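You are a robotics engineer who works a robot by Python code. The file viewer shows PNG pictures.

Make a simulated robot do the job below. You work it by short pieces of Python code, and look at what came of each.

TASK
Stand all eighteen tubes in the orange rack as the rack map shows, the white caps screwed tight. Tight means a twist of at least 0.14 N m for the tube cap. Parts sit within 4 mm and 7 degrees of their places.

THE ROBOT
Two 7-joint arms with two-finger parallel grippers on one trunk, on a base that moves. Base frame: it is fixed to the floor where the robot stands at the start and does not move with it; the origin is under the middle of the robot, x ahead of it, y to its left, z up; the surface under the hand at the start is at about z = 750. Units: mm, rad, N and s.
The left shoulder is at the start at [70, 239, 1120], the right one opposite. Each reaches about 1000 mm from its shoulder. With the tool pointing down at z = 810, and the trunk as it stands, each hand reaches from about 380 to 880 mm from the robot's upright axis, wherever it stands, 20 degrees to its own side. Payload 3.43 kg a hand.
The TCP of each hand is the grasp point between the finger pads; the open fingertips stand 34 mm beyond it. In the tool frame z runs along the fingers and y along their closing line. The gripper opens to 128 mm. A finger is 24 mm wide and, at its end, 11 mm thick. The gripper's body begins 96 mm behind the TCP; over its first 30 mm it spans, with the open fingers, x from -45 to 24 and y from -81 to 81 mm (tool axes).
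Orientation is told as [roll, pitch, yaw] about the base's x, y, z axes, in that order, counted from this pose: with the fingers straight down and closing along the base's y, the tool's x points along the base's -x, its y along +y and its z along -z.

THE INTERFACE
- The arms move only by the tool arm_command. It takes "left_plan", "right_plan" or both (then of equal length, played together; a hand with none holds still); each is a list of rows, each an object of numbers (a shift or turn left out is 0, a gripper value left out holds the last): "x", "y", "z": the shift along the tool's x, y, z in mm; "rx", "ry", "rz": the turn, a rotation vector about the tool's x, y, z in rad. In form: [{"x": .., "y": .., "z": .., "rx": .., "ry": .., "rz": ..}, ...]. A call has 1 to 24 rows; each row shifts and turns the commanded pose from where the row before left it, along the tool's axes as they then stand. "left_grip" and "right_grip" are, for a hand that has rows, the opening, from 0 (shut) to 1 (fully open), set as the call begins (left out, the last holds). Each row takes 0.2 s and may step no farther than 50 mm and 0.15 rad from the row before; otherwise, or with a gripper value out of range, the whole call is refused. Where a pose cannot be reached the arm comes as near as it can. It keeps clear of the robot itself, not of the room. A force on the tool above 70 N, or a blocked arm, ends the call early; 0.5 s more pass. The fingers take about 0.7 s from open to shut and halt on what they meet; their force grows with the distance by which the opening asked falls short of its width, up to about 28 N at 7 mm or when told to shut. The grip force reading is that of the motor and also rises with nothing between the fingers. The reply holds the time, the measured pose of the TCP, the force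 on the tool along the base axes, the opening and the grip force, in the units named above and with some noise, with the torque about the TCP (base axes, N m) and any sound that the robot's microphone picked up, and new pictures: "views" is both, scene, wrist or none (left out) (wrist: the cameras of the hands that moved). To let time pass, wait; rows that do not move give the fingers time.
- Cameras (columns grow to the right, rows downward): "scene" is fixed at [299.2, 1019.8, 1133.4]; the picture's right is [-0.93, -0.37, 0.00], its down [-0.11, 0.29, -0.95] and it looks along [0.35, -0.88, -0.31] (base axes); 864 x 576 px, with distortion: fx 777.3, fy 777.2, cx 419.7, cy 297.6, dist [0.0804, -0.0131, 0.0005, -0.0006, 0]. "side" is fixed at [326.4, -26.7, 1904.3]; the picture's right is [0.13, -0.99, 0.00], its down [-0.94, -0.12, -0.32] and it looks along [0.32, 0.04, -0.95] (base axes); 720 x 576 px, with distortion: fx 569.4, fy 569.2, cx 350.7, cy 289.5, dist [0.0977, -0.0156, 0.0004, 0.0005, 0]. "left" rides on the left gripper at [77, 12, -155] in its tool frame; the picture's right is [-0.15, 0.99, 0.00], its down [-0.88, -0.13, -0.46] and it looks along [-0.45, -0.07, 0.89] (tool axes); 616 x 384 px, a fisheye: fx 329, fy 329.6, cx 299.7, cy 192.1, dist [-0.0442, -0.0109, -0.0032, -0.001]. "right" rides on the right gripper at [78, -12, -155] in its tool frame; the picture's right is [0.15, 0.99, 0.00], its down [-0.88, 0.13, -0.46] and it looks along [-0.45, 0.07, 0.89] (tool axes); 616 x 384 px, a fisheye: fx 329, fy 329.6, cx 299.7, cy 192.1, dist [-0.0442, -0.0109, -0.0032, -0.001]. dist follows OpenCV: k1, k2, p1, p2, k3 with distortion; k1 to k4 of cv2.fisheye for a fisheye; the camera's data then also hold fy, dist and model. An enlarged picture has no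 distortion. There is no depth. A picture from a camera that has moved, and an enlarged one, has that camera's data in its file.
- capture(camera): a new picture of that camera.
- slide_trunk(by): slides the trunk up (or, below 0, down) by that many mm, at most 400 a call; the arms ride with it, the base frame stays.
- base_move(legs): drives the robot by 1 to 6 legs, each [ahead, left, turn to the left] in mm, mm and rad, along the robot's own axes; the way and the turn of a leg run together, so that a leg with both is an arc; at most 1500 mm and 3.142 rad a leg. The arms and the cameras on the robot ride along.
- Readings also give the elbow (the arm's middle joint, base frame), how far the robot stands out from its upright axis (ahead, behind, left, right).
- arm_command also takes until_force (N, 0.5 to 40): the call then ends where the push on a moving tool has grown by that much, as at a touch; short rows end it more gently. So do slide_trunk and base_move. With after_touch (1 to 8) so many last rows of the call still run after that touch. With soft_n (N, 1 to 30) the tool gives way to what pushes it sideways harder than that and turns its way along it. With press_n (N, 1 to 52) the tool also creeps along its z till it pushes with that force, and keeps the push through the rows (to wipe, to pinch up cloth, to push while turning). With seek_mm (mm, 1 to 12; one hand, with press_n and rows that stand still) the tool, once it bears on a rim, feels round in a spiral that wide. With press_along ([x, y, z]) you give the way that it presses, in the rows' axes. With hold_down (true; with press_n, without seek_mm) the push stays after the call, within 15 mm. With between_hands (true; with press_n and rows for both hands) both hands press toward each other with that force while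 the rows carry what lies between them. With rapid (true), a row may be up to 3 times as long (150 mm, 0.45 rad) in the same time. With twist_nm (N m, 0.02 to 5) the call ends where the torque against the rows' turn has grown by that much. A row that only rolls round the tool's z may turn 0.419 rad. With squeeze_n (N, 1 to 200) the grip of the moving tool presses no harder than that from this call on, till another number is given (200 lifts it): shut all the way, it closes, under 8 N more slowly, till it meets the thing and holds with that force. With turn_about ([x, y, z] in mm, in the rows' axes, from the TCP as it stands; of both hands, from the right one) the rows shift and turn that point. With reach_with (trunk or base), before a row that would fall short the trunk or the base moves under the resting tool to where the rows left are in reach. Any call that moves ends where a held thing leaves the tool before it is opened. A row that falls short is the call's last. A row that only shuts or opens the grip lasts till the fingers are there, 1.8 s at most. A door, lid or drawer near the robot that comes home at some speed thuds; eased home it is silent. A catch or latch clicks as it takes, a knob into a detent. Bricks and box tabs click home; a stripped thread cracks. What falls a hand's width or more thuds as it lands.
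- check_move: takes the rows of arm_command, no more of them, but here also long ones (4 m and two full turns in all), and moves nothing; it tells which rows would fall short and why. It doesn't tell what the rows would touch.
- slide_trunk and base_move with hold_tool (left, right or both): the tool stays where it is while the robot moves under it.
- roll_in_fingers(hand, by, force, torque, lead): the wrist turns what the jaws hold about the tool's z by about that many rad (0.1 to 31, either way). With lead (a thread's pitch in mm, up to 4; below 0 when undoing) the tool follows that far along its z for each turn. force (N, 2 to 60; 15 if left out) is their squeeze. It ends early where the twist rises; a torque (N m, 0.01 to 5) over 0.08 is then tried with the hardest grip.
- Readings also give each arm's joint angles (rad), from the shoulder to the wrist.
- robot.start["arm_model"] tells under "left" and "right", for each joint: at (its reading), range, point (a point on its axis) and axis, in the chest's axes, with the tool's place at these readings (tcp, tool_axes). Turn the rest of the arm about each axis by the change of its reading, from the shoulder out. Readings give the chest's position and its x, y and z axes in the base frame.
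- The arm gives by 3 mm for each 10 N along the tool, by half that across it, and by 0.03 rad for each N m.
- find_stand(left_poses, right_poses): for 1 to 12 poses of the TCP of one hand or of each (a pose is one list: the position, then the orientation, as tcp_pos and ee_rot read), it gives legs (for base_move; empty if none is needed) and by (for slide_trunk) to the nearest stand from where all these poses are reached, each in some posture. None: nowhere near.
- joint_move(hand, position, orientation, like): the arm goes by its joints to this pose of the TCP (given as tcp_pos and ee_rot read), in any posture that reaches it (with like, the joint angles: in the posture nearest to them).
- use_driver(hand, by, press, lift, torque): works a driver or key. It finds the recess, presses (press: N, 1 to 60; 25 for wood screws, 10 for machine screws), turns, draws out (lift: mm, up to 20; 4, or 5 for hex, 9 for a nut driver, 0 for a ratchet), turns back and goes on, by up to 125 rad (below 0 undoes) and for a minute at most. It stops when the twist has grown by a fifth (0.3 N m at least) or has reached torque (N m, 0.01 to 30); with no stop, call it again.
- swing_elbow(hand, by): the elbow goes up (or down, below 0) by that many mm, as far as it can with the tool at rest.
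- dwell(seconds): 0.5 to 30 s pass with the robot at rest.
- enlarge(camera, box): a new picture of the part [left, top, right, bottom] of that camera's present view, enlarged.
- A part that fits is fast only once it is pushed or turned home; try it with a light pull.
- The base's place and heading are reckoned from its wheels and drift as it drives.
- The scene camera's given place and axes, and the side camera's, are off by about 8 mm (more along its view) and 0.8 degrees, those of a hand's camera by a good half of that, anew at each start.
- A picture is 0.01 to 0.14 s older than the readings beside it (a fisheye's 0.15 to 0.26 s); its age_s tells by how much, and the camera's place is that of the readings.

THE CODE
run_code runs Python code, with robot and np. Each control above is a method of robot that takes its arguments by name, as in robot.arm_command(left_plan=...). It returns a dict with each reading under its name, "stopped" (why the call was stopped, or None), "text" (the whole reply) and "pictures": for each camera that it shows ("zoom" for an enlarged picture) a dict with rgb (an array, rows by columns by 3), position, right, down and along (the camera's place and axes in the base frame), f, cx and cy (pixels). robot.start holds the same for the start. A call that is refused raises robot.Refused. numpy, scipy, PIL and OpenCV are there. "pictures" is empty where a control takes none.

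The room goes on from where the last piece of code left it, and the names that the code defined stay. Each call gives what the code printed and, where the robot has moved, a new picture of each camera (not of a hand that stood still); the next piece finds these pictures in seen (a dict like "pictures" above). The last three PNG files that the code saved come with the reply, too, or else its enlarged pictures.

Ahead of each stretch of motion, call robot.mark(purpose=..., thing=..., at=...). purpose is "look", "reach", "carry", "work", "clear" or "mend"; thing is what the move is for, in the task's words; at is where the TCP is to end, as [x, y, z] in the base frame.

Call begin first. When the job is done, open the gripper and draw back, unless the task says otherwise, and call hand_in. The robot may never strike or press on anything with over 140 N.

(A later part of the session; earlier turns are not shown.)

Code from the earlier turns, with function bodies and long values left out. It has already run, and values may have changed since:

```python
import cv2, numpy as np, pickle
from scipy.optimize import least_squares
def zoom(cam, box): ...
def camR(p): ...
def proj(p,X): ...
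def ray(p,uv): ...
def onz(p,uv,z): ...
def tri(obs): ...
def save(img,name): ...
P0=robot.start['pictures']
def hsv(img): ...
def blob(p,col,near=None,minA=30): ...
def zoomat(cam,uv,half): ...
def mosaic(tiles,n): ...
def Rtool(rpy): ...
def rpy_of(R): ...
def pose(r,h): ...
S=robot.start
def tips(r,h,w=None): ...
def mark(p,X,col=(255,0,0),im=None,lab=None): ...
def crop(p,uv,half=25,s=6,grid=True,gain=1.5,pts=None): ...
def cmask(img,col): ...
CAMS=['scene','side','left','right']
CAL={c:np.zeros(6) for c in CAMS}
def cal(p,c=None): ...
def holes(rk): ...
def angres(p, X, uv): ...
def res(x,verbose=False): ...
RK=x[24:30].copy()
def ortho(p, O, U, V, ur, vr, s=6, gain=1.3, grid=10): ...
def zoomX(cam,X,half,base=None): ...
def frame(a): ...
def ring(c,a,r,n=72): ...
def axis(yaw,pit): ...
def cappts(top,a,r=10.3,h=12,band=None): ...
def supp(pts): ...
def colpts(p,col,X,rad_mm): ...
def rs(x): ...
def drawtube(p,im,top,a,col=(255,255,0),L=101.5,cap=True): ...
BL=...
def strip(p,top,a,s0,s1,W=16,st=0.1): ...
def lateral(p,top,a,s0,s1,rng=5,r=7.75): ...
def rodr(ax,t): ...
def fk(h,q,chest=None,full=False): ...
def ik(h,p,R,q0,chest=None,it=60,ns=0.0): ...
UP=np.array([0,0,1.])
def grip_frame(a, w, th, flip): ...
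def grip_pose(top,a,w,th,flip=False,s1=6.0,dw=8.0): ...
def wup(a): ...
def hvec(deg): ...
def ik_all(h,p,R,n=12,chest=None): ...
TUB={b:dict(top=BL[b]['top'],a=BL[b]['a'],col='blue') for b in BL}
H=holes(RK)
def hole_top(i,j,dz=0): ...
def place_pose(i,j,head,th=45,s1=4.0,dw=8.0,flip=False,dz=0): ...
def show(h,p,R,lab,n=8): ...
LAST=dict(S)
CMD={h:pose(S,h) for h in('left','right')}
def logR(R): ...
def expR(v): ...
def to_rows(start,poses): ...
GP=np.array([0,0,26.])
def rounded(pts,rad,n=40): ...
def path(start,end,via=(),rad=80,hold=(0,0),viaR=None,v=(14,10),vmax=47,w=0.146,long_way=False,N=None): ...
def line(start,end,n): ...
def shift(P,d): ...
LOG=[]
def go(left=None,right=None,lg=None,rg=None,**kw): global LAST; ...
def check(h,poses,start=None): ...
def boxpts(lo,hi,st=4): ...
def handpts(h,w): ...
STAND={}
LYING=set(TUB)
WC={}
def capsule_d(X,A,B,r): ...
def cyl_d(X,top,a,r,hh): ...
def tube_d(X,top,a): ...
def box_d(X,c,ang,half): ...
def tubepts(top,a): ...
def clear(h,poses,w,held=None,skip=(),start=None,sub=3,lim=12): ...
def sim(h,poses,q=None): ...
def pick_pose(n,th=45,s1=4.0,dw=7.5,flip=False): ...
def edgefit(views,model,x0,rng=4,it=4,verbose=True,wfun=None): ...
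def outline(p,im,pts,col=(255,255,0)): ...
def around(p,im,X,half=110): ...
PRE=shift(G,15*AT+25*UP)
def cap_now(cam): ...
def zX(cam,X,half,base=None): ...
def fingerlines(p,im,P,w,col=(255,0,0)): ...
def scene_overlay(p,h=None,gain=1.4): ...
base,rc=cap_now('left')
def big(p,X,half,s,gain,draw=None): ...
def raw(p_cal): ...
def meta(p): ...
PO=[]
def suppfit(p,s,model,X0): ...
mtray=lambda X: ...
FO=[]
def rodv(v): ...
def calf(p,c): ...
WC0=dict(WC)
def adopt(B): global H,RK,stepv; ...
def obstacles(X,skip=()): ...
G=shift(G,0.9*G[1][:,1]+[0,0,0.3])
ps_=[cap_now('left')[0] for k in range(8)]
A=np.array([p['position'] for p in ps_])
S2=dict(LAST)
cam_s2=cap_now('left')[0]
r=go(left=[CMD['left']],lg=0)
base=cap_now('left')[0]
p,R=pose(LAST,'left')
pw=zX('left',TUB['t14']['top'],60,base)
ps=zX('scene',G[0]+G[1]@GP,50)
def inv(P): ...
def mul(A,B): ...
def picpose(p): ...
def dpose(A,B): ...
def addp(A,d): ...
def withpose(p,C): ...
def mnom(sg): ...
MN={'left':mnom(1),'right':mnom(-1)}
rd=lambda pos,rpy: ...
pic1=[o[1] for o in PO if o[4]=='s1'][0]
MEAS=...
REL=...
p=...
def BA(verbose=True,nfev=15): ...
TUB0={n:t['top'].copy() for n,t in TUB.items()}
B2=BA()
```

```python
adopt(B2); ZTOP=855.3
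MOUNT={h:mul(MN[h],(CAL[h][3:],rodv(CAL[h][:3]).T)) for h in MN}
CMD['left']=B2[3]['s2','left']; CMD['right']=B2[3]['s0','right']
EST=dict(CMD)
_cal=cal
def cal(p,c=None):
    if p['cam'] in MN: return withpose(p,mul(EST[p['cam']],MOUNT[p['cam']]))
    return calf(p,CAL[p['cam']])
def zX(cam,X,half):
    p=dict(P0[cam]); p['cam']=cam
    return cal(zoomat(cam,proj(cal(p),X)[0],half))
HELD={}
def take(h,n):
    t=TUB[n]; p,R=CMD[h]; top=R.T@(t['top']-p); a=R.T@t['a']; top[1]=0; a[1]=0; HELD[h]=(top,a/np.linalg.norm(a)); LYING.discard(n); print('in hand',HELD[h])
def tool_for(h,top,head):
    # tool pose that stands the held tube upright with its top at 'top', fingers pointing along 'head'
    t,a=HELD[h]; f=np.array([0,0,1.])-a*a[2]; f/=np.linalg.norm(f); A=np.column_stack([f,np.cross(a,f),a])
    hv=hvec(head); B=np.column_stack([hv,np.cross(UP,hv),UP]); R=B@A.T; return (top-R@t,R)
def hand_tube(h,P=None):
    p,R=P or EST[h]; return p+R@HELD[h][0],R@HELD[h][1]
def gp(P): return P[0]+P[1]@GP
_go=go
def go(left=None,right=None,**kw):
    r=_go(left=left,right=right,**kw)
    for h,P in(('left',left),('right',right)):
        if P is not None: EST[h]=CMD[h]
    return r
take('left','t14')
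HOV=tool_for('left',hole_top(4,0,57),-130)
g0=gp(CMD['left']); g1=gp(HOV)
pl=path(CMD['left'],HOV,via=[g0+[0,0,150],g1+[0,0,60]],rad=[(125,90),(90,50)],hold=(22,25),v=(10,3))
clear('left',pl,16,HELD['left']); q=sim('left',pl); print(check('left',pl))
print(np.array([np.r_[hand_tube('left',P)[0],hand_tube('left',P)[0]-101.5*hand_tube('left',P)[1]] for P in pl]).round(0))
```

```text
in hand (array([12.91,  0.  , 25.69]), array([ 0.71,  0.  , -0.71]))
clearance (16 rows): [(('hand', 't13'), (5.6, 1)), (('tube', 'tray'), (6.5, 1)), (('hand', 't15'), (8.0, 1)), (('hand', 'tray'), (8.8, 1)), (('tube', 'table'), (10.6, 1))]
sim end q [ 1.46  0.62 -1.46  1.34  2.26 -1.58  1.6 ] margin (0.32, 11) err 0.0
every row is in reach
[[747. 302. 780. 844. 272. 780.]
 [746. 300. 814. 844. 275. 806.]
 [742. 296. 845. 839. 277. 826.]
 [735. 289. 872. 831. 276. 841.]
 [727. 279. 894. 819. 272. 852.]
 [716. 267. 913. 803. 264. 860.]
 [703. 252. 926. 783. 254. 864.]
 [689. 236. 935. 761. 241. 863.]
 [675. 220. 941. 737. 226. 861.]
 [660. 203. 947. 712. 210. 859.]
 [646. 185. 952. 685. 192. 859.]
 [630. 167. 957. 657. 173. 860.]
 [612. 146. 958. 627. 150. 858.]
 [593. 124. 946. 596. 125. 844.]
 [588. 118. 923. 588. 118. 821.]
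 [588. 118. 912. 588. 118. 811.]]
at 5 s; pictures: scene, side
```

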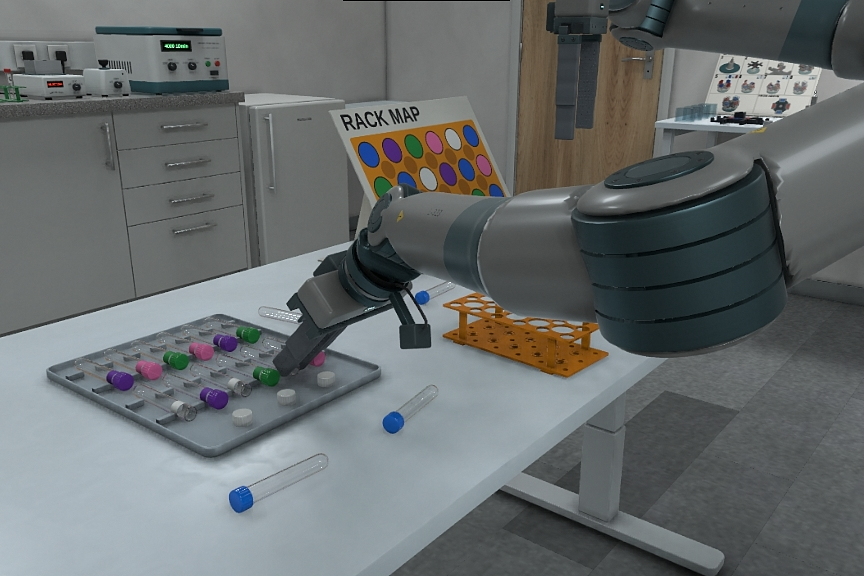

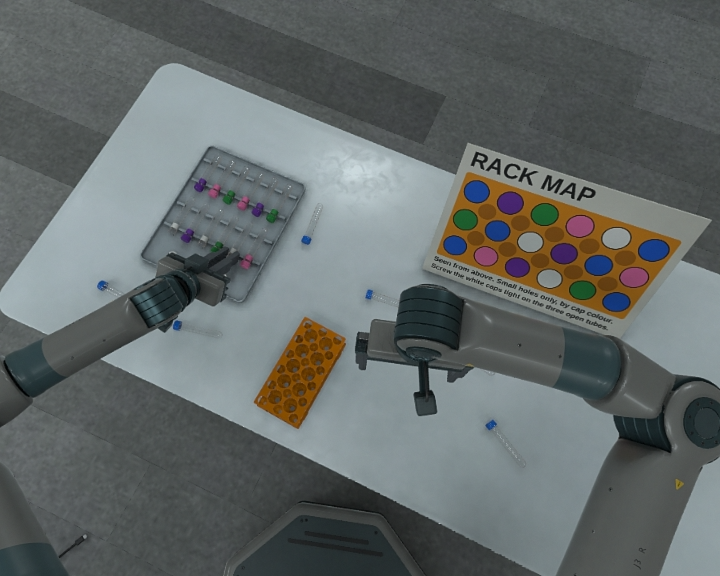

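```python
def lerp(A,B,t): return (A[0]*(1-t)+B[0]*t,A[1]@expR(t*logR(A[1].T@B[1])))
def soft(pl): return pl[:-1]+[lerp(pl[-2],pl[-1],0.8),pl[-1]]
def draw_holes(p,im,r=9.1):
    for i in range(6):
        for j in range(3):
            if (H[i,j]-p['position'])@p['along']>50: outline(p,im,ring(H[i,j],UP,r),(0,255,255))
def bright(p,g=1.4): return np.clip(p['rgb']*g,0,255).astype(np.uint8)
robot.mark(purpose='carry',thing='open tube to its hole in the rack',at=tool_for('left',hole_top(4,0),-130)[0].tolist())
r=go(left=soft(pl))
top,a=hand_tube('left'); ims=[]
for cam,half in(('left',75),('scene',55),('side',50)):
    p=zX(cam,top-80*a,half); im=bright(p); draw_holes(p,im); drawtube(p,im,top,a,cap=False); ims.append(around(p,im,top-(80 if cam=='left' else 65)*a,288))
    print(cam,[np.round(lateral(p,top,a,s,s+14,rng=4)[:2],2) for s in(30,52,78)],lateral(p,top,a,78,92)[2])
save(np.hstack(ims),'a.png')
```

```text
left t=9.1 n=17 err [ 1.29 -0.28  2.2 ] deg [ 0.11 -0.09  0.19] F [0.4, 0.1, -0.2] w 14.8 g 27.8
["left joints allow a turn about the tool's z of: [4.712, -1.745]"]
left [array([0.95, 8.07]), array([3.6 , 4.62]), array([2.25, 3.35])] [ 0.83 -0.56 -0.  ]
scene [array([1.2 , 9.29]), array([ 1.2, 11.4]), array([ 1.3 , 20.76])] [ 0.95  0.3  -0.  ]
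side [array([-4.,  0.]), array([-3.6 ,  1.76]), array([ 1.4, 10.1])] [-0.48  0.88 -0.  ]
at 9 s; pictures: scene, left, side, a.png
```

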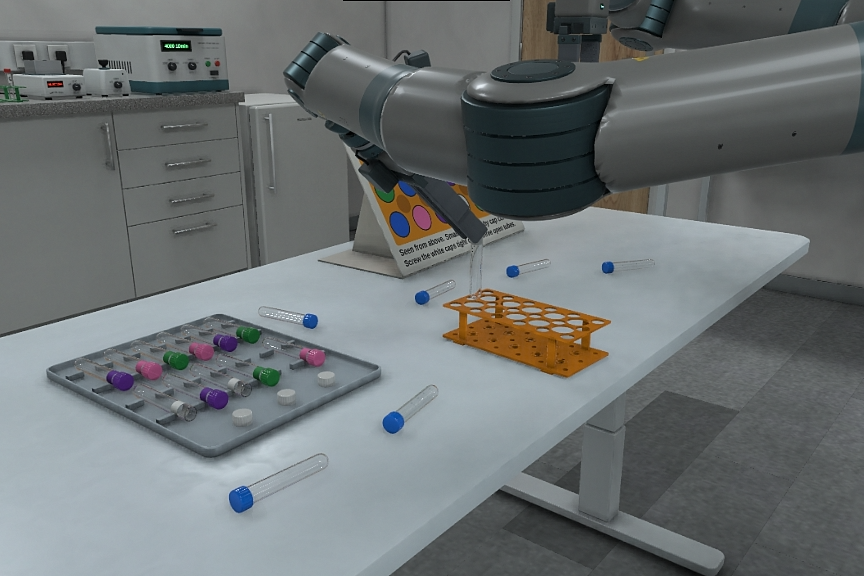

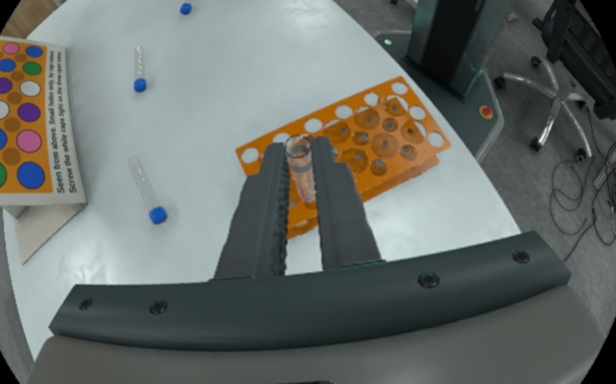

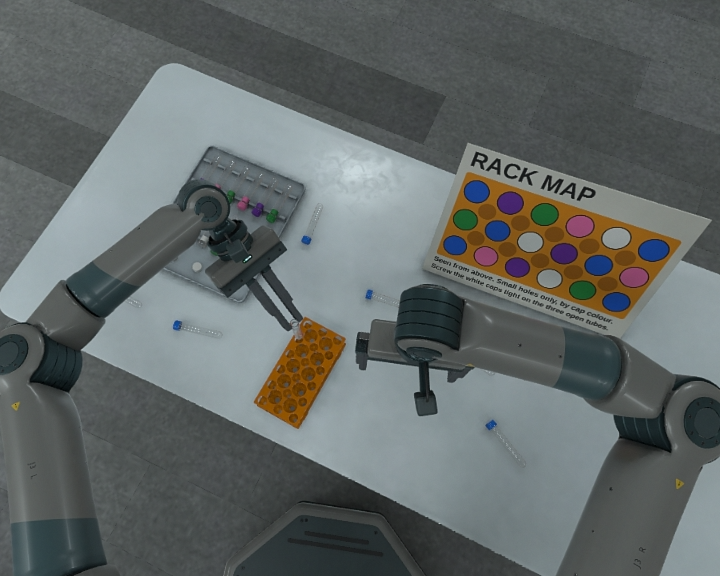

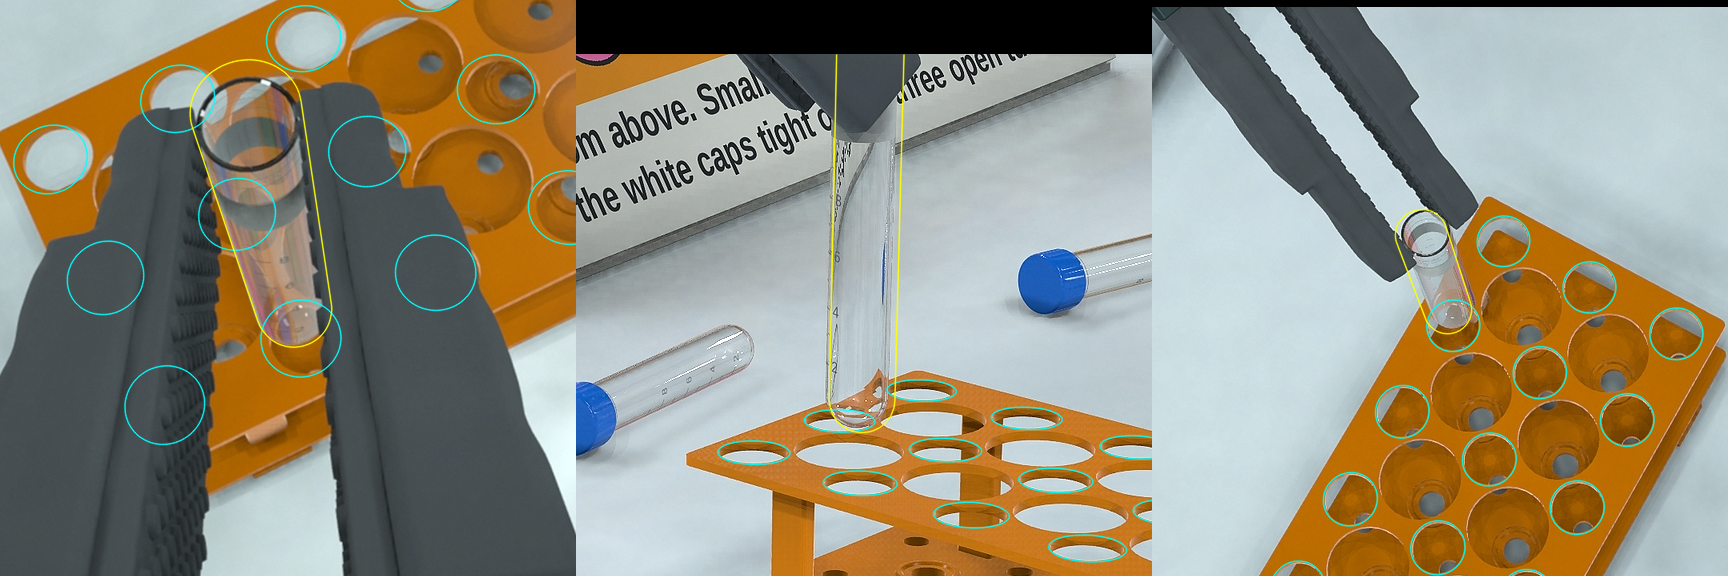

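```python
def hole_samples(p,rs=9.1,rl=14.4,near=True,rk=None):
    Hh=H if rk is None else holes(rk)
    Cs=[(Hh[i,j],rs) for i in range(6) for j in range(3)]+[((Hh[i,j]+Hh[i+1,j+1])/2,rl) for i in range(5) for j in range(2)]
    X=[];Nn=[];ids=[]
    for k,(c,r_) in enumerate(Cs):
        d=(p['position']-c); obl=np.linalg.norm(d[:2])/d[2]; d=d[:2]/np.linalg.norm(d[:2])
        for t in np.linspace(0,2*np.pi,28,endpoint=False):
            n=np.array([np.cos(t),np.sin(t),0])
            if not near or n[:2]@d*obl>-0.05: X.append(c+r_*n); Nn.append(n); ids.append(k)
    return np.array(X),np.array(Nn),np.array(ids)
def occl_mask(p,hands=('left','right'),grow=5):
    m=np.zeros(p['rgb'].shape[:2],np.uint8)
    def fill(X):
        X=X[(X-p['position'])@p['along']>15]
        if len(X)>3: cv2.fillConvexPoly(m,cv2.convexHull(np.clip(proj(p,X),-5000,5000).astype(np.int32)),1)
    for h in hands:
        P=EST[h]; w=LAST[h+'_gripper_width']
        for s in(-1,1):
            for z0,z1,t in((-8,35,13),(-96,-5,24)):
                b=boxpts([-13,w/2,z0],[13,w/2+t,z1],20); b[:,1]*=s; fill(b@P[1].T+P[0])
        fill(boxpts([-45,-85,-160],[26,85,-94],15)@P[1].T+P[0])
        if HELD.get(h) is not None:
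            t,a=hand_tube(h); fill(np.vstack([ring(t,a,11.5),ring(t-13*a,a,11.5),ring(t-100*a,a,9)]))
    for ij in STAND: t=hole_top(*ij); fill(np.vstack([ring(t,UP,13),ring(t-13*UP,UP,13),ring(t-60*UP,UP,9.5)]))
    return cv2.dilate(m,np.ones((grow,grow),np.uint8))>0
def find_edges(p,X,Nn,rng,mask=None):
    uv=proj(p,X); tg=proj(p,X+np.cross(UP,Nn)*0.5)-uv; nr=np.c_[tg[:,1],-tg[:,0]]; nr/=np.linalg.norm(nr,axis=1)[:,None]
    nr*=np.sign(((proj(p,X+Nn*0.5)-uv)*nr).sum(1))[:,None]
    pxmm=p['f']/((X-p['position'])@p['along']); rr=max(rng*np.median(pxmm),2.0); ts=np.arange(-rr,rr+.01,0.25)
    g=(uv[:,None]+ts[None,:,None]*nr[:,None]).astype(np.float32); im=cv2.GaussianBlur(p['rgb'].astype(np.float32),(0,0),0.8)
    pr=cv2.remap(im,g[...,0],g[...,1],cv2.INTER_LINEAR); gr=np.linalg.norm(np.gradient(pr,axis=1),axis=2); k=gr.argmax(1); Hh,W=im.shape[:2]
    ok=(k>0)&(k<len(ts)-1)&(uv[:,0]>rr+2)&(uv[:,0]<W-rr-2)&(uv[:,1]>rr+2)&(uv[:,1]<Hh-rr-2)&(gr.max(1)>0.8)
    out=pr[:,-1]; ok&=(out[:,0]-out[:,2]>45)
    if mask is not None: ok&=~mask[np.clip(uv[:,1].astype(int),0,Hh-1),np.clip(uv[:,0].astype(int),0,W-1)]
    return ok,nr,((uv+ts[k][:,None]*nr)*nr).sum(1),pxmm,np.clip(gr.max(1)/3,0.3,1)
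def loc_rack(h,show=False,rs=9.1,rl=14.4,fitr=False):
    """true pose of hand h from the rack's holes in its wrist picture"""
    P=EST[h]; c=np.r_[RK[:3]]; p0=zX(h,c,125); mask=occl_mask(p0); d=np.zeros(8)
    for rng_ in(3,2,1.2,0.8):
        p=withpose(p0,mul(addp(P,d[:6]),MOUNT[h])); X,Nn,ids=hole_samples(p,rs,rl); big_=ids>=18
        ok,nr,dd,pxmm,wt=find_edges(p,X+Nn*np.where(big_,d[7],d[6])[:,None],Nn,rng_,mask)
        f=lambda d:np.r_[(((proj(withpose(p0,mul(addp(P,d[:6]),MOUNT[h])),X+Nn*np.where(big_,d[7],d[6])[:,None])*nr).sum(1)-dd)/pxmm*wt)[ok],d[:3]*0.15,d[3:6]*100,d[6:]*(0.1 if fitr else 3)]
        sol=least_squares(f,d,loss='cauchy',f_scale=0.25,x_scale=[1,1,1,.003,.003,.003,1,1]); d=sol.x
    print('loc',h,d[:3],np.degrees(d[3:6]),'dr',d[6:],'n',ok.sum(),'med %.2f'%np.median(np.abs(sol.fun)))
    if show:
        p=withpose(p0,mul(addp(P,d[:6]),MOUNT[h])); im=bright(p,1.2)
        for uv in proj(p,X[ok]): cv2.circle(im,tuple(np.round(uv*8).astype(int)),8,(0,255,255),-1,cv2.LINE_AA,3)
        return addp(P,d[:6]),im
    return addp(P,d[:6])
Pt,im=loc_rack('left',True,fitr=True); save(cv2.resize(im,None,fx=1.5,fy=1.5),'a.png')
print('picture pose',dpose(mul(picpose(seen['left']),inv(MN['left'])),CMD['left'])*[1,1,1,57.3,57.3,57.3])
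print('tip by hand pose',hand_tube('left',Pt)[0]-93.5*hand_tube('left',Pt)[1]-H[4,0])
p=zX('scene',top-80*a,55)
for r_ in(7.2,7.5,7.8): print([np.round(lateral(p,top,a,s,s+14,rng=4,r=r_)[:2],2) for s in(30,52,78)])
im,ws,n,mid=strip(p,top,a,50,85,W=11,st=0.25); print(np.median(im[...,1],0).round(0))
```

```text
loc left [ 1.29 -0.5   0.81] [-0.   -0.01  0.22] dr [-0.47 -0.68] n 218 med 0.10
picture pose [1.6  0.12 0.33 0.26 0.02 0.19]
tip by hand pose [ 1.39 -0.57 22.37]
[array([ 0.8 , 10.03]), array([ 1.55, 14.16]), array([ 1.45, 21.96])]
[array([1.25, 9.79]), array([ 1.5, 13.2]), array([ 1.6 , 21.96])]
[array([1.2 , 9.18]), array([ 1.2 , 11.03]), array([ 1.3 , 20.71])]
[149. 149. 149. 149. 148. 148. 148. 148. 148. 147. 148. 148. 147. 147. 148. 147. 146. 147. 138. 129. 136. 137. 121. 124. 138. 132. 130. 139. 142. 142. 142.
 141. 141. 140. 140. 140. 143. 142. 141. 140. 138. 137. 138. 140. 139. 141. 142. 139. 139. 137. 138. 138. 136. 136. 135. 134. 135. 134. 135. 132. 132. 132.
 132. 134. 134. 133. 129. 128. 126. 120. 116. 115. 119. 120. 114. 109. 118. 130. 120. 115. 130. 140. 140. 140. 141. 141. 140. 140. 141.]
at 9 s; pictures: a.png
```

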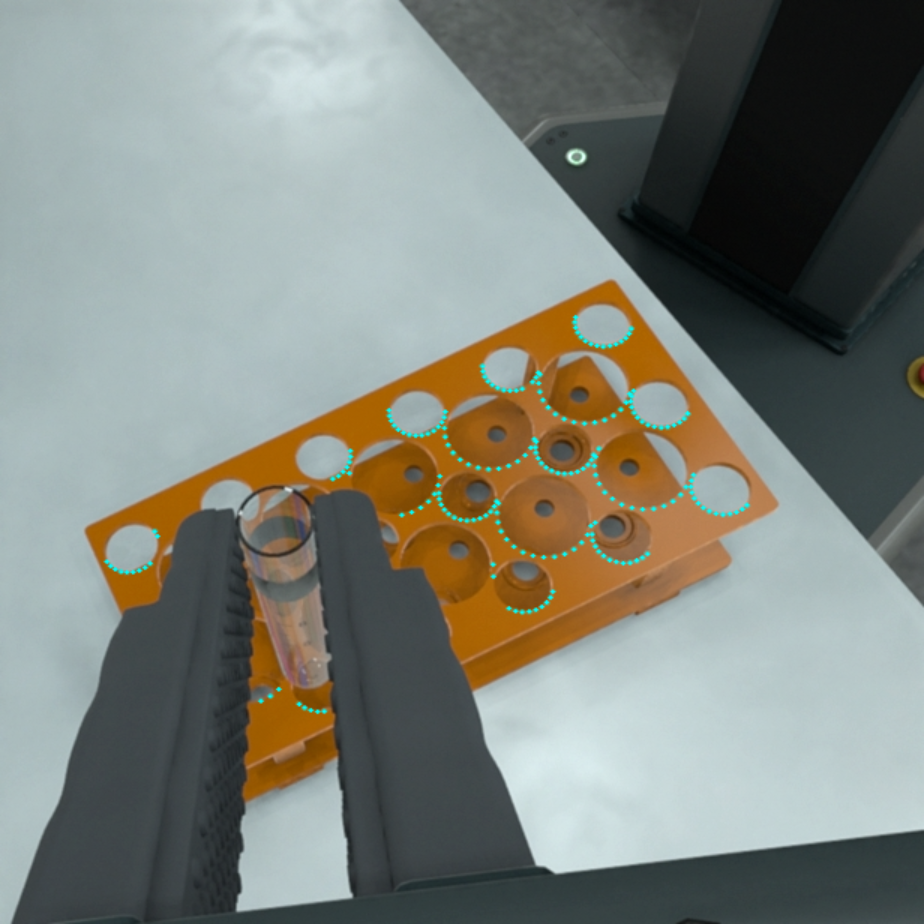

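```python
RS,RL=8.65,13.72
_lr=loc_rack
def loc_rack(h,show=False,fitr=False): return _lr(h,show,RS,RL,fitr)
CMD['left']=Pt
r=go(left=line(Pt,tool_for('left',hole_top(4,0,40),-130),3))
Pt=loc_rack('left'); top,a=hand_tube('left')
p=zX('scene',top-80*a,55); print([np.round(lateral(p,top,a,s,s+14,rng=4)[:2],2) for s in(30,52,70)])
im=bright(p); drawtube(p,im,top,a,cap=False); save(im[:,200:660],'a.png')
```

```text
left t=10.2 n=3 err [-1.71  0.22 -0.6 ] deg [ 0.12  0.   -0.35] F [-0.7, 1.0, -0.3] w 14.8 g 28.1
["left joints allow a turn about the tool's z of: [4.712, -1.745]"]
loc left [-1.3  -0.49 -0.36] [-0.03 -0.08  0.17] dr [0.01 0.  ] n 238 med 0.11
[array([-1.1 ,  9.52]), array([-1.  , 19.12]), array([-2.15, 21.9 ])]
at 10 s; pictures: scene, left, side, a.png
```

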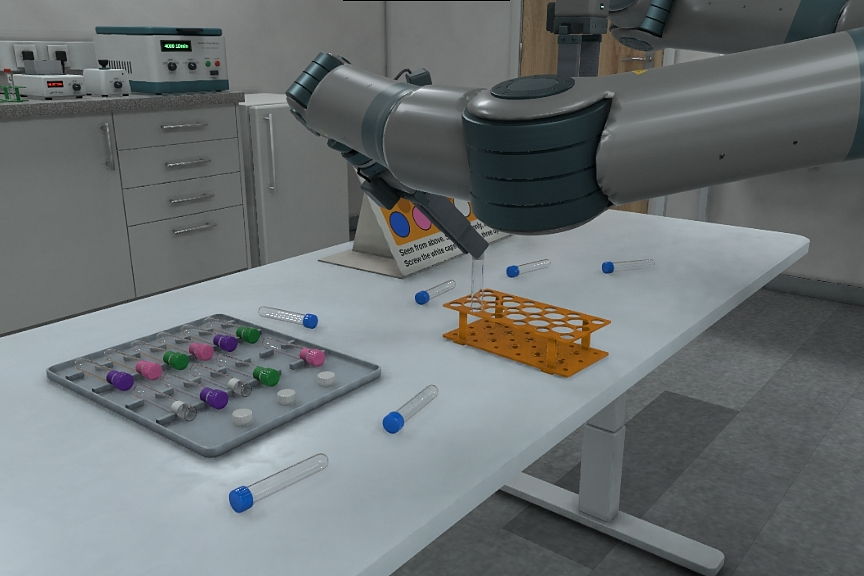

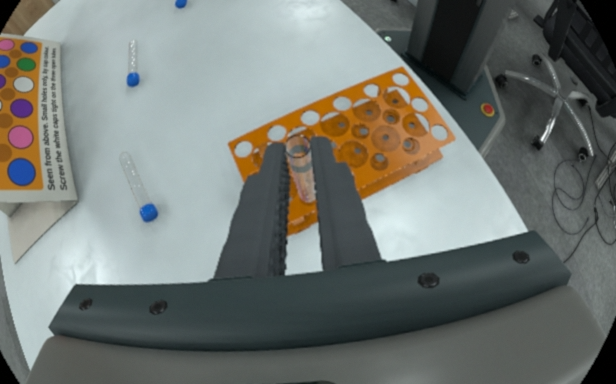

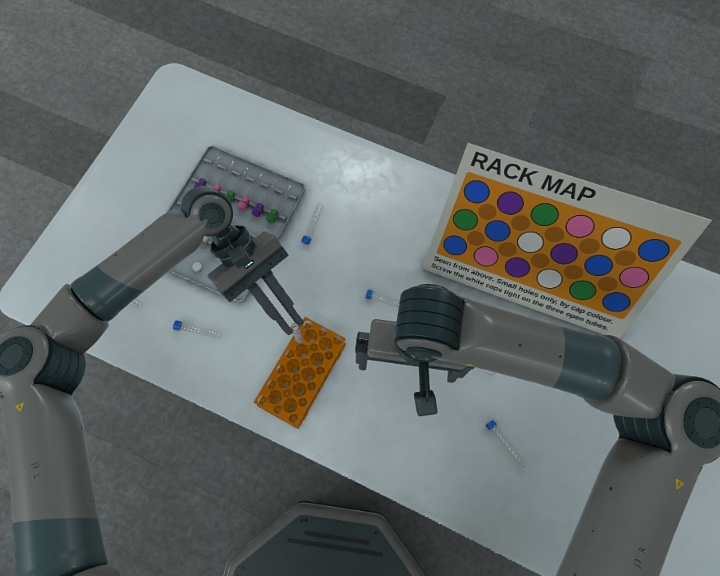

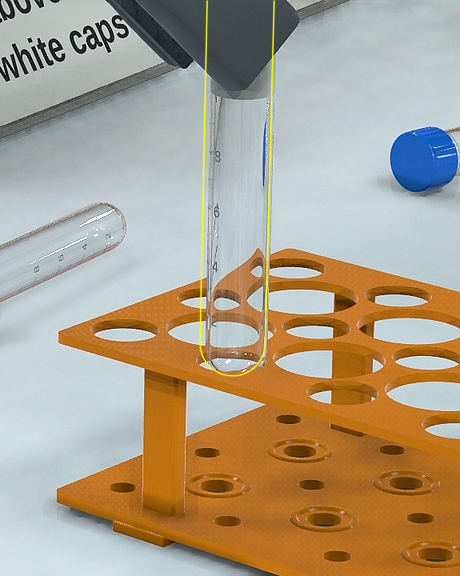

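```python
CMD['left']=addp(CMD['left'],np.array([-1.1,-0.5,-0.4,0,0,0.002]))
T3=tool_for('left',hole_top(4,0,3.5),-130)
pl=[lerp(CMD['left'],tool_for('left',hole_top(4,0,36),-130),1.0)]; pl+=line(pl[0],T3,4)
r=go(left=pl)
r=go(left=[shift(T3,[0,0,-k]) for k in(1.2,2.4,3.6,4.8)],until_force=2.0)
print(r['left_wrist_torque']); EST['left']=CMD['left']
Pt=loc_rack('left'); print('top z',hand_tube('left',Pt)[0]-hole_top(4,0)); top,a=hand_tube('left',Pt)
p=zX('scene',top-60*a,55); print([np.round(lateral(p,hole_top(4,0),UP,s,s+14,rng=4)[:2],2) for s in(30,70,80)])
im=bright(p); drawtube(p,im,top,a,cap=False); draw_holes(p,im,RS); save(np.hstack([bright(p)[:,200:660],im[:,200:660]]),'a.png')
```

```text
left t=11.5 n=5 err [-0.71  0.42  1.2 ] deg [ 0.11 -0.09 -0.38] F [-0.8, -0.2, -0.5] w 14.7 g 27.7
["left joints allow a turn about the tool's z of: [4.712, -1.745]"]
left t=12.8 n=4 err [-0.71  1.72  1.  ] deg [ 0.11 -0.09 -0.27] F [-0.1, 0.8, -0.2] w 14.7 g 27.7
["left joints allow a turn about the tool's z of: [4.712, -1.571]"]
[0.0, -0.01, 0.01]
loc left [-0.35  0.47 -0.03] [-0.07 -0.07 -0.33] dr [-0.    0.03] n 303 med 0.09
top z [-0.46  0.56 -1.32]
[array([-0.85,  6.65]), array([-4. ,  4.2]), array([2.4 , 8.29])]
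at 13 s; pictures: scene, left, side, a.png
```

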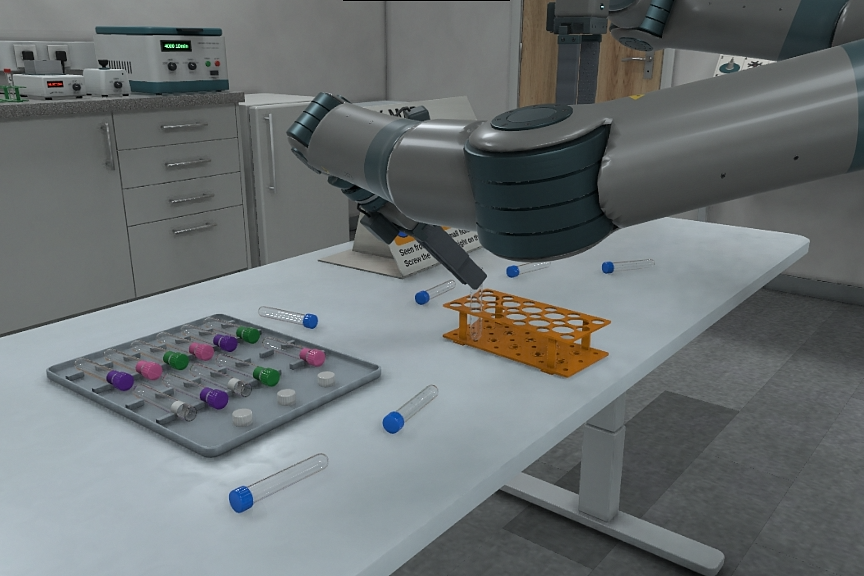

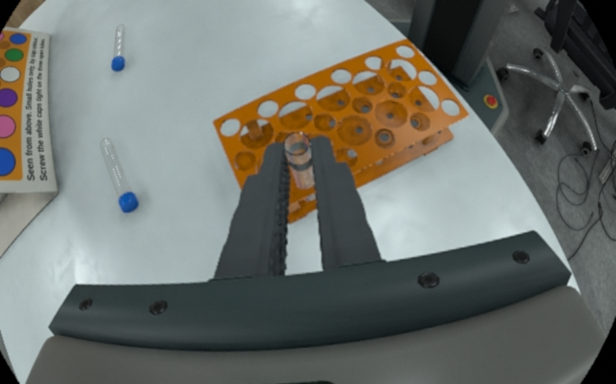

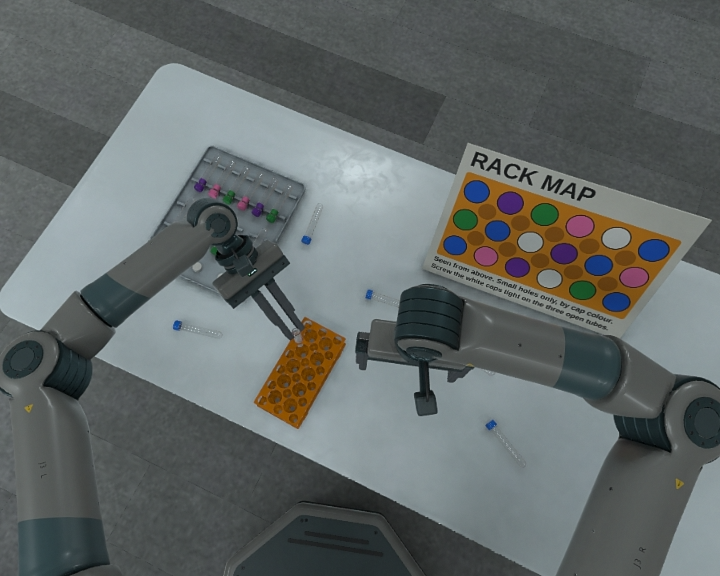

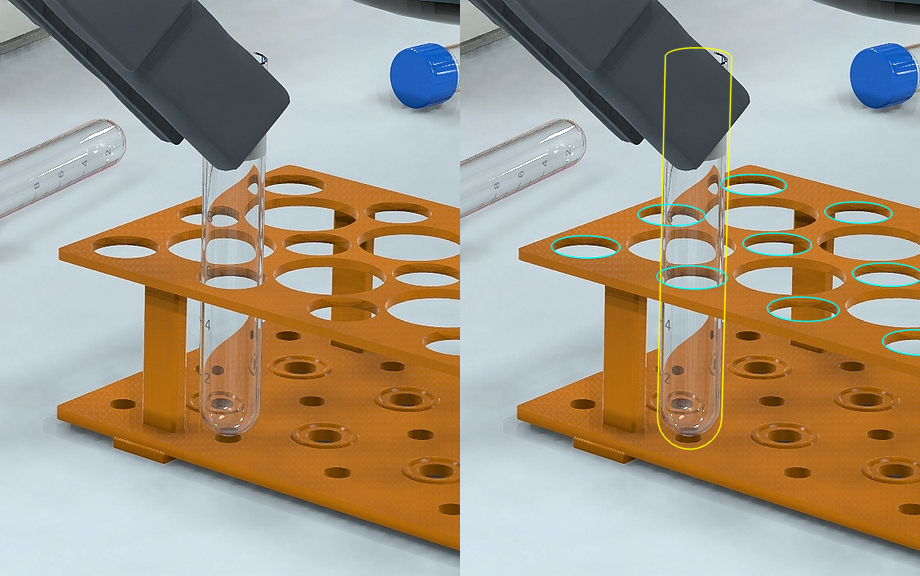

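```python
T0=CMD['left']
r=go(left=[shift(T0,[0,0,-k]) for k in(1,2,2.7)],until_force=2.0)
print(r['left_wrist_torque'])
EST['left']=shift(T0,[0,0,-2.3])
Pt=loc_rack('left'); print('top z',hand_tube('left',Pt)[0]-hole_top(4,0)); top,a=hand_tube('left',Pt)
p=zX('scene',top-60*a,50); save(big(p,top-85*a,120,3,1.4)['rgb'],'a.png')
```

```text
left t=14.2 n=3 err [-0.81  1.02  1.7 ] deg [ 0.11 -0.09 -0.38] F [-0.1, -0.3, 1.5] w 14.7 g 28.3
STOPPED stopped in row 3 (left hand): the force on the tool changed by as much as was asked; the commanded pose now lies on the row's line, as far along as the tool got
["left joints allow a turn about the tool's z of: [4.712, -1.745]", "stopped in row 3 (left hand): the force on the tool changed by as much as was asked; the commanded pose now lies on the row's line, as far along as the tool got"]
[0.0, 0.01, -0.03]
loc left [-0.8  -0.09  0.14] [-0.07 -0.01 -0.35] dr [-0.01  0.01] n 306 med 0.08
top z [-0.92  0.01 -3.44]
at 14 s; pictures: scene, side, a.png
```

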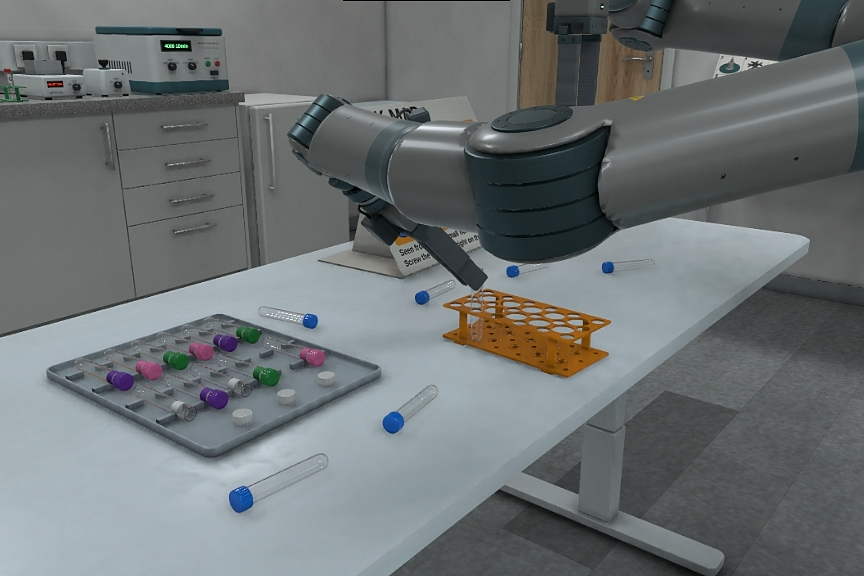

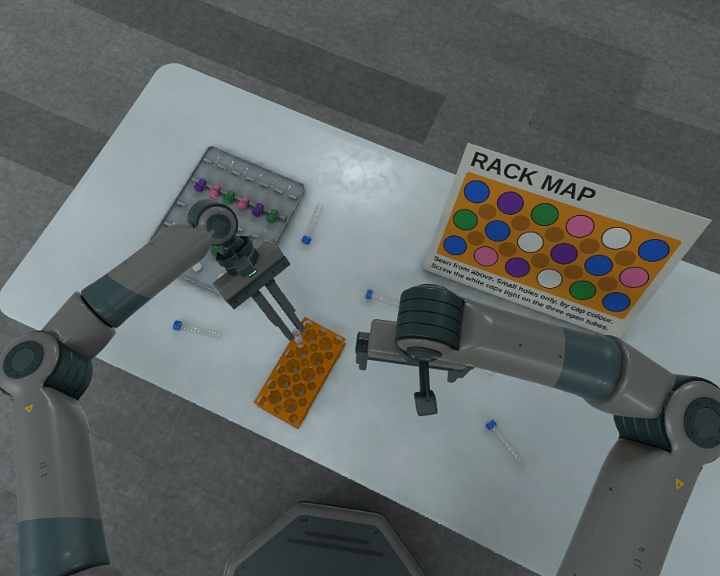

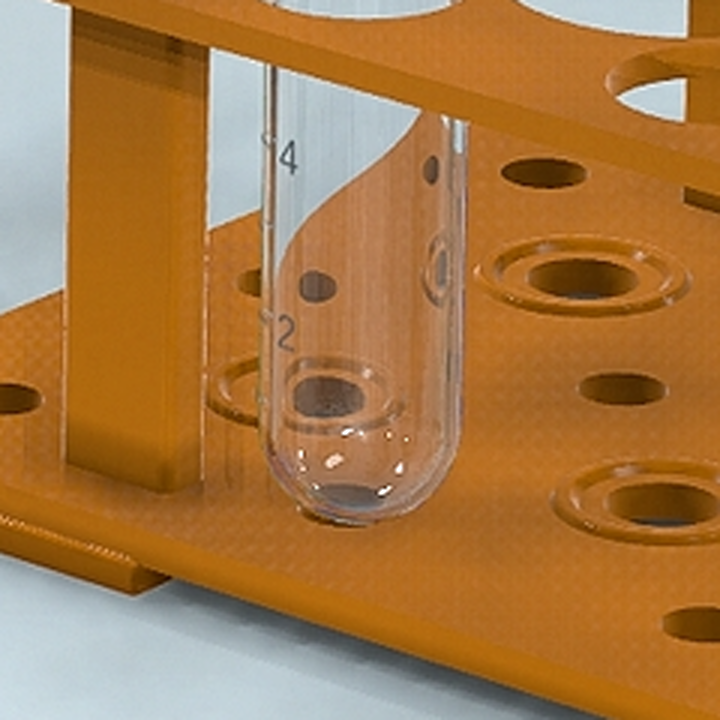

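```python
CMD['left']=addp(Pt,np.array([0.3,-0.1,0,0,0,0.003])); EST['left']=CMD['left']
ZT={'tray':851.5,'blue':855.3}
def ztop(col): return ZT['blue'] if col=='blue' else ZT['tray']
def hole_top(i,j,dz=0,col=None):
    col=col or STAND.get((i,j),'white'); return np.r_[H[i,j,:2],ztop(col)+dz]
def down_pose(X,camhead):
    x=hvec(camhead); z=-UP; return (np.asarray(X,float),np.column_stack([x,np.cross(z,x),z]))
def hold_pose(i,j,head,th=15): return grip_pose(np.r_[H[i,j,:2],824.9],UP,-hvec(head),np.radians(th),False,0,12)
STAND[4,0]='white'
for ch in(-64,-90,-130,180):
    CP=down_pose(WC['c4']+[0,0,34-9.3],ch); PC=shift(CP,[0,0,28])
    g0=gp(CMD['left']); pl=path(CMD['left'],PC,via=[g0-60*CMD['left'][1][:,2]+[0,0,25],gp(PC)+[0,0,90]],rad=[(45,90),(90,65)],hold=(22,20),v=(10,3))
    print(ch,len(pl)); q=sim('left',pl)
    SP=down_pose(hole_top(4,0,25+25),ch); q=sim('left',path(PC,SP,via=[gp(PC)+[0,0,120]]),q)
for head in(69.2,80,90,100):
    HP=hold_pose(4,0,head); PH=shift(HP,-45*hvec(head)+12*UP)
    pr=path(CMD['right'],PH,via=[gp(PH)-50*hvec(head)+60*UP],rad=100,hold=(0,20),v=(10,3))
    print(head,len(pr),check('right',pr+[HP])); q=sim('right',pr+[HP]); print(fk('right',q,full=True)[2][[3,5]])
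```

```text
-64 13
sim end q [ 1.57  0.68 -1.76  1.34  1.61 -1.39  2.69] margin (0.32, 11) err 0.0
sim end q [ 2.13  0.34 -2.35  1.8   2.05 -0.96  3.  ] margin (0.0, 5) err 54.2
-90 11
sim end q [ 1.55  0.68 -1.71  1.34  1.59 -1.41  2.23] margin (0.38, 1) err 0.0
sim end q [ 1.73  0.52 -1.75  1.8   1.68 -1.45  2.83] margin (0.17, 8) err 0.0
-130 9
sim end q [ 1.52  0.69 -1.66  1.34  1.56 -1.44  1.53] margin (0.32, 2) err 0.0
sim end q [ 1.69  0.53 -1.7   1.8   1.66 -1.49  2.13] margin (0.43, 3) err 0.0
180 11
sim end q [ 1.52  0.68 -1.66  1.34  1.56 -1.44  0.66] margin (0.23, 3) err 0.0
sim end q [ 1.7   0.53 -1.7   1.8   1.66 -1.48  1.26] margin (0.43, 3) err 0.0
69.2 17 every row is in reach
sim end q [ 0.78  0.51 -1.18  1.9  -2.21  0.41 -0.02] margin (0.22, 0) err 0.0
[[ 353.18 -420.76  851.71]
 [ 498.64 -117.07  883.14]]
80 16 every row is in reach
sim end q [ 0.95  0.53 -1.35  1.77 -1.41  0.33 -0.73] margin (0.22, 0) err 0.0
[[ 389.06 -429.46  902.81]
 [ 544.31 -129.65  883.1 ]]
90 16 every row is in reach
sim end q [ 0.95  0.48 -1.27  1.62 -1.05  0.58 -1.14] margin (0.21, 0) err 0.0
[[ 395.63 -411.25  897.39]
 [ 588.03 -133.48  883.1 ]]
100 15 every row is in reach
sim end q [ 0.99  0.42 -1.26  1.45 -0.87  0.82 -1.34] margin (0.21, 0) err 0.0
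[[ 412.75 -386.4   905.35]
 [ 631.76 -129.66  883.1 ]]
at 14 s; pictures: scene, side
```

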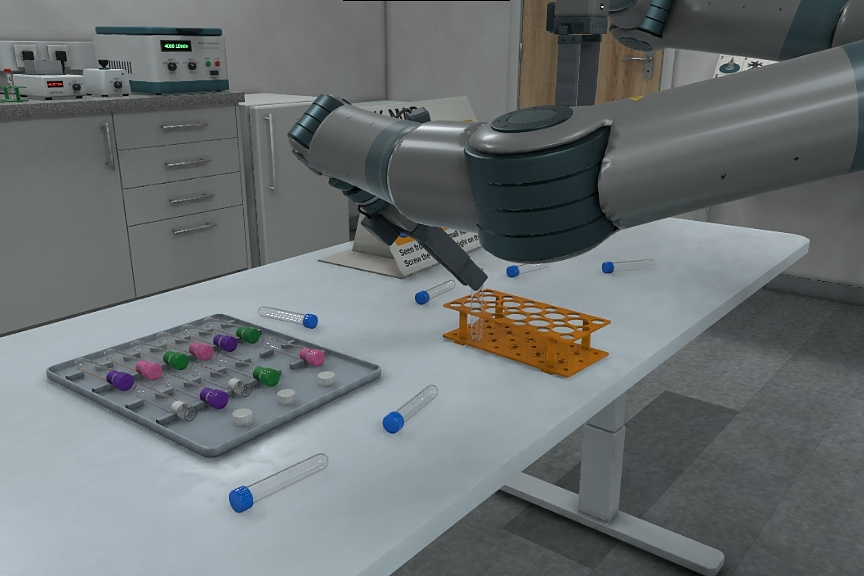

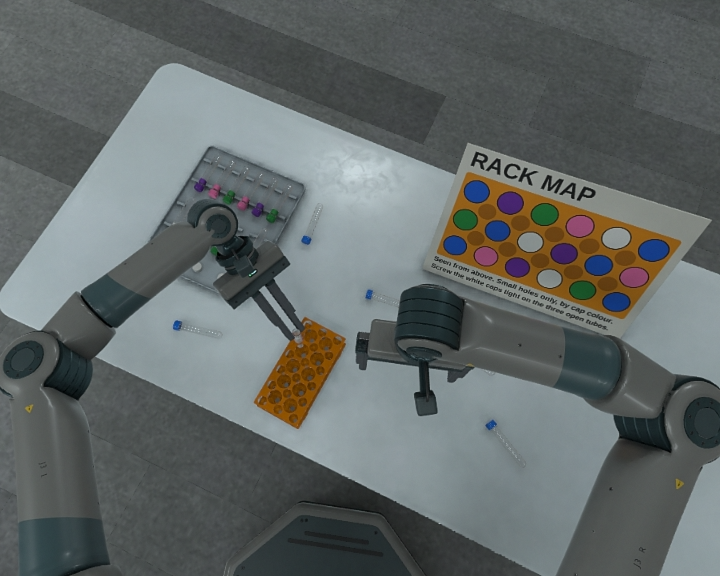

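```python
robot.mark(purpose='clear',thing='open tube standing in the rack',at=CMD['left'][0].tolist())
r=go(left=[CMD['left']],lg=31); HELD['left']=None
CH_=-100; RH=92
CP=down_pose(WC['c4']+[0,0,34-9.3],CH_); PC=shift(CP,[0,0,26])
g0=gp(CMD['left']); pl=soft(path(CMD['left'],PC,via=[g0-60*CMD['left'][1][:,2]+[0,0,25],gp(PC)+[0,0,90]],rad=[(45,90),(90,65)],hold=(22,20),v=(10,3),N=15))
HP=hold_pose(4,0,RH); PH=shift(HP,-42*hvec(RH)+10*UP)
pr=soft(path(CMD['right'],PH,via=[gp(PH)-50*hvec(RH)+60*UP],rad=100,hold=(0,20),v=(10,3)))
clear('left',pl,31); clear('right',pr,80)
robot.mark(purpose='reach',thing='white cap (left hand) and open tube to hold it (right hand)',at=CP[0].tolist())
r=go(left=pl,right=pr,lg=31,rg=34); print(r['right_elbow'],r['right_joint angles'],r['left_joint angles'])
```

```text
left t=14.7 n=1 err [-0.11  1.31  1.06] deg [ 0.19 -0.08 -0.09] F [0.2, -0.2, -0.2] w 31.6 g 0.2
["left joints allow a turn about the tool's z of: [4.712, -1.745]"]
clearance (16 rows): [(('hand', (4, 0)), (5.0, 1))]
clearance (16 rows): []
left t=19.2 n=16 err [0.62 2.12 1.67] deg [ 0.04 -0.12 -0.24] F [0.0, 0.3, 0.3] w 31.6 g 0.1
right t=19.2 n=16 err [-2.56 -0.85  2.19] deg [-0.1  -0.23  0.2 ] F [-0.7, 0.2, 0.4] w 33.6 g 0.1
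["left joints allow a turn about the tool's z of: [5.061, -0.873]", "right joints allow a turn about the tool's z of: [5.76, -1.92]"]
[377.2, -436.7, 892.4] [0.901, 0.546, -1.147, 1.649, -1.051, 0.723, -1.15] [1.48, 0.7, -1.583, 1.365, 1.511, -1.482, 2.061]
at 19 s; pictures: scene, right, left, side
```

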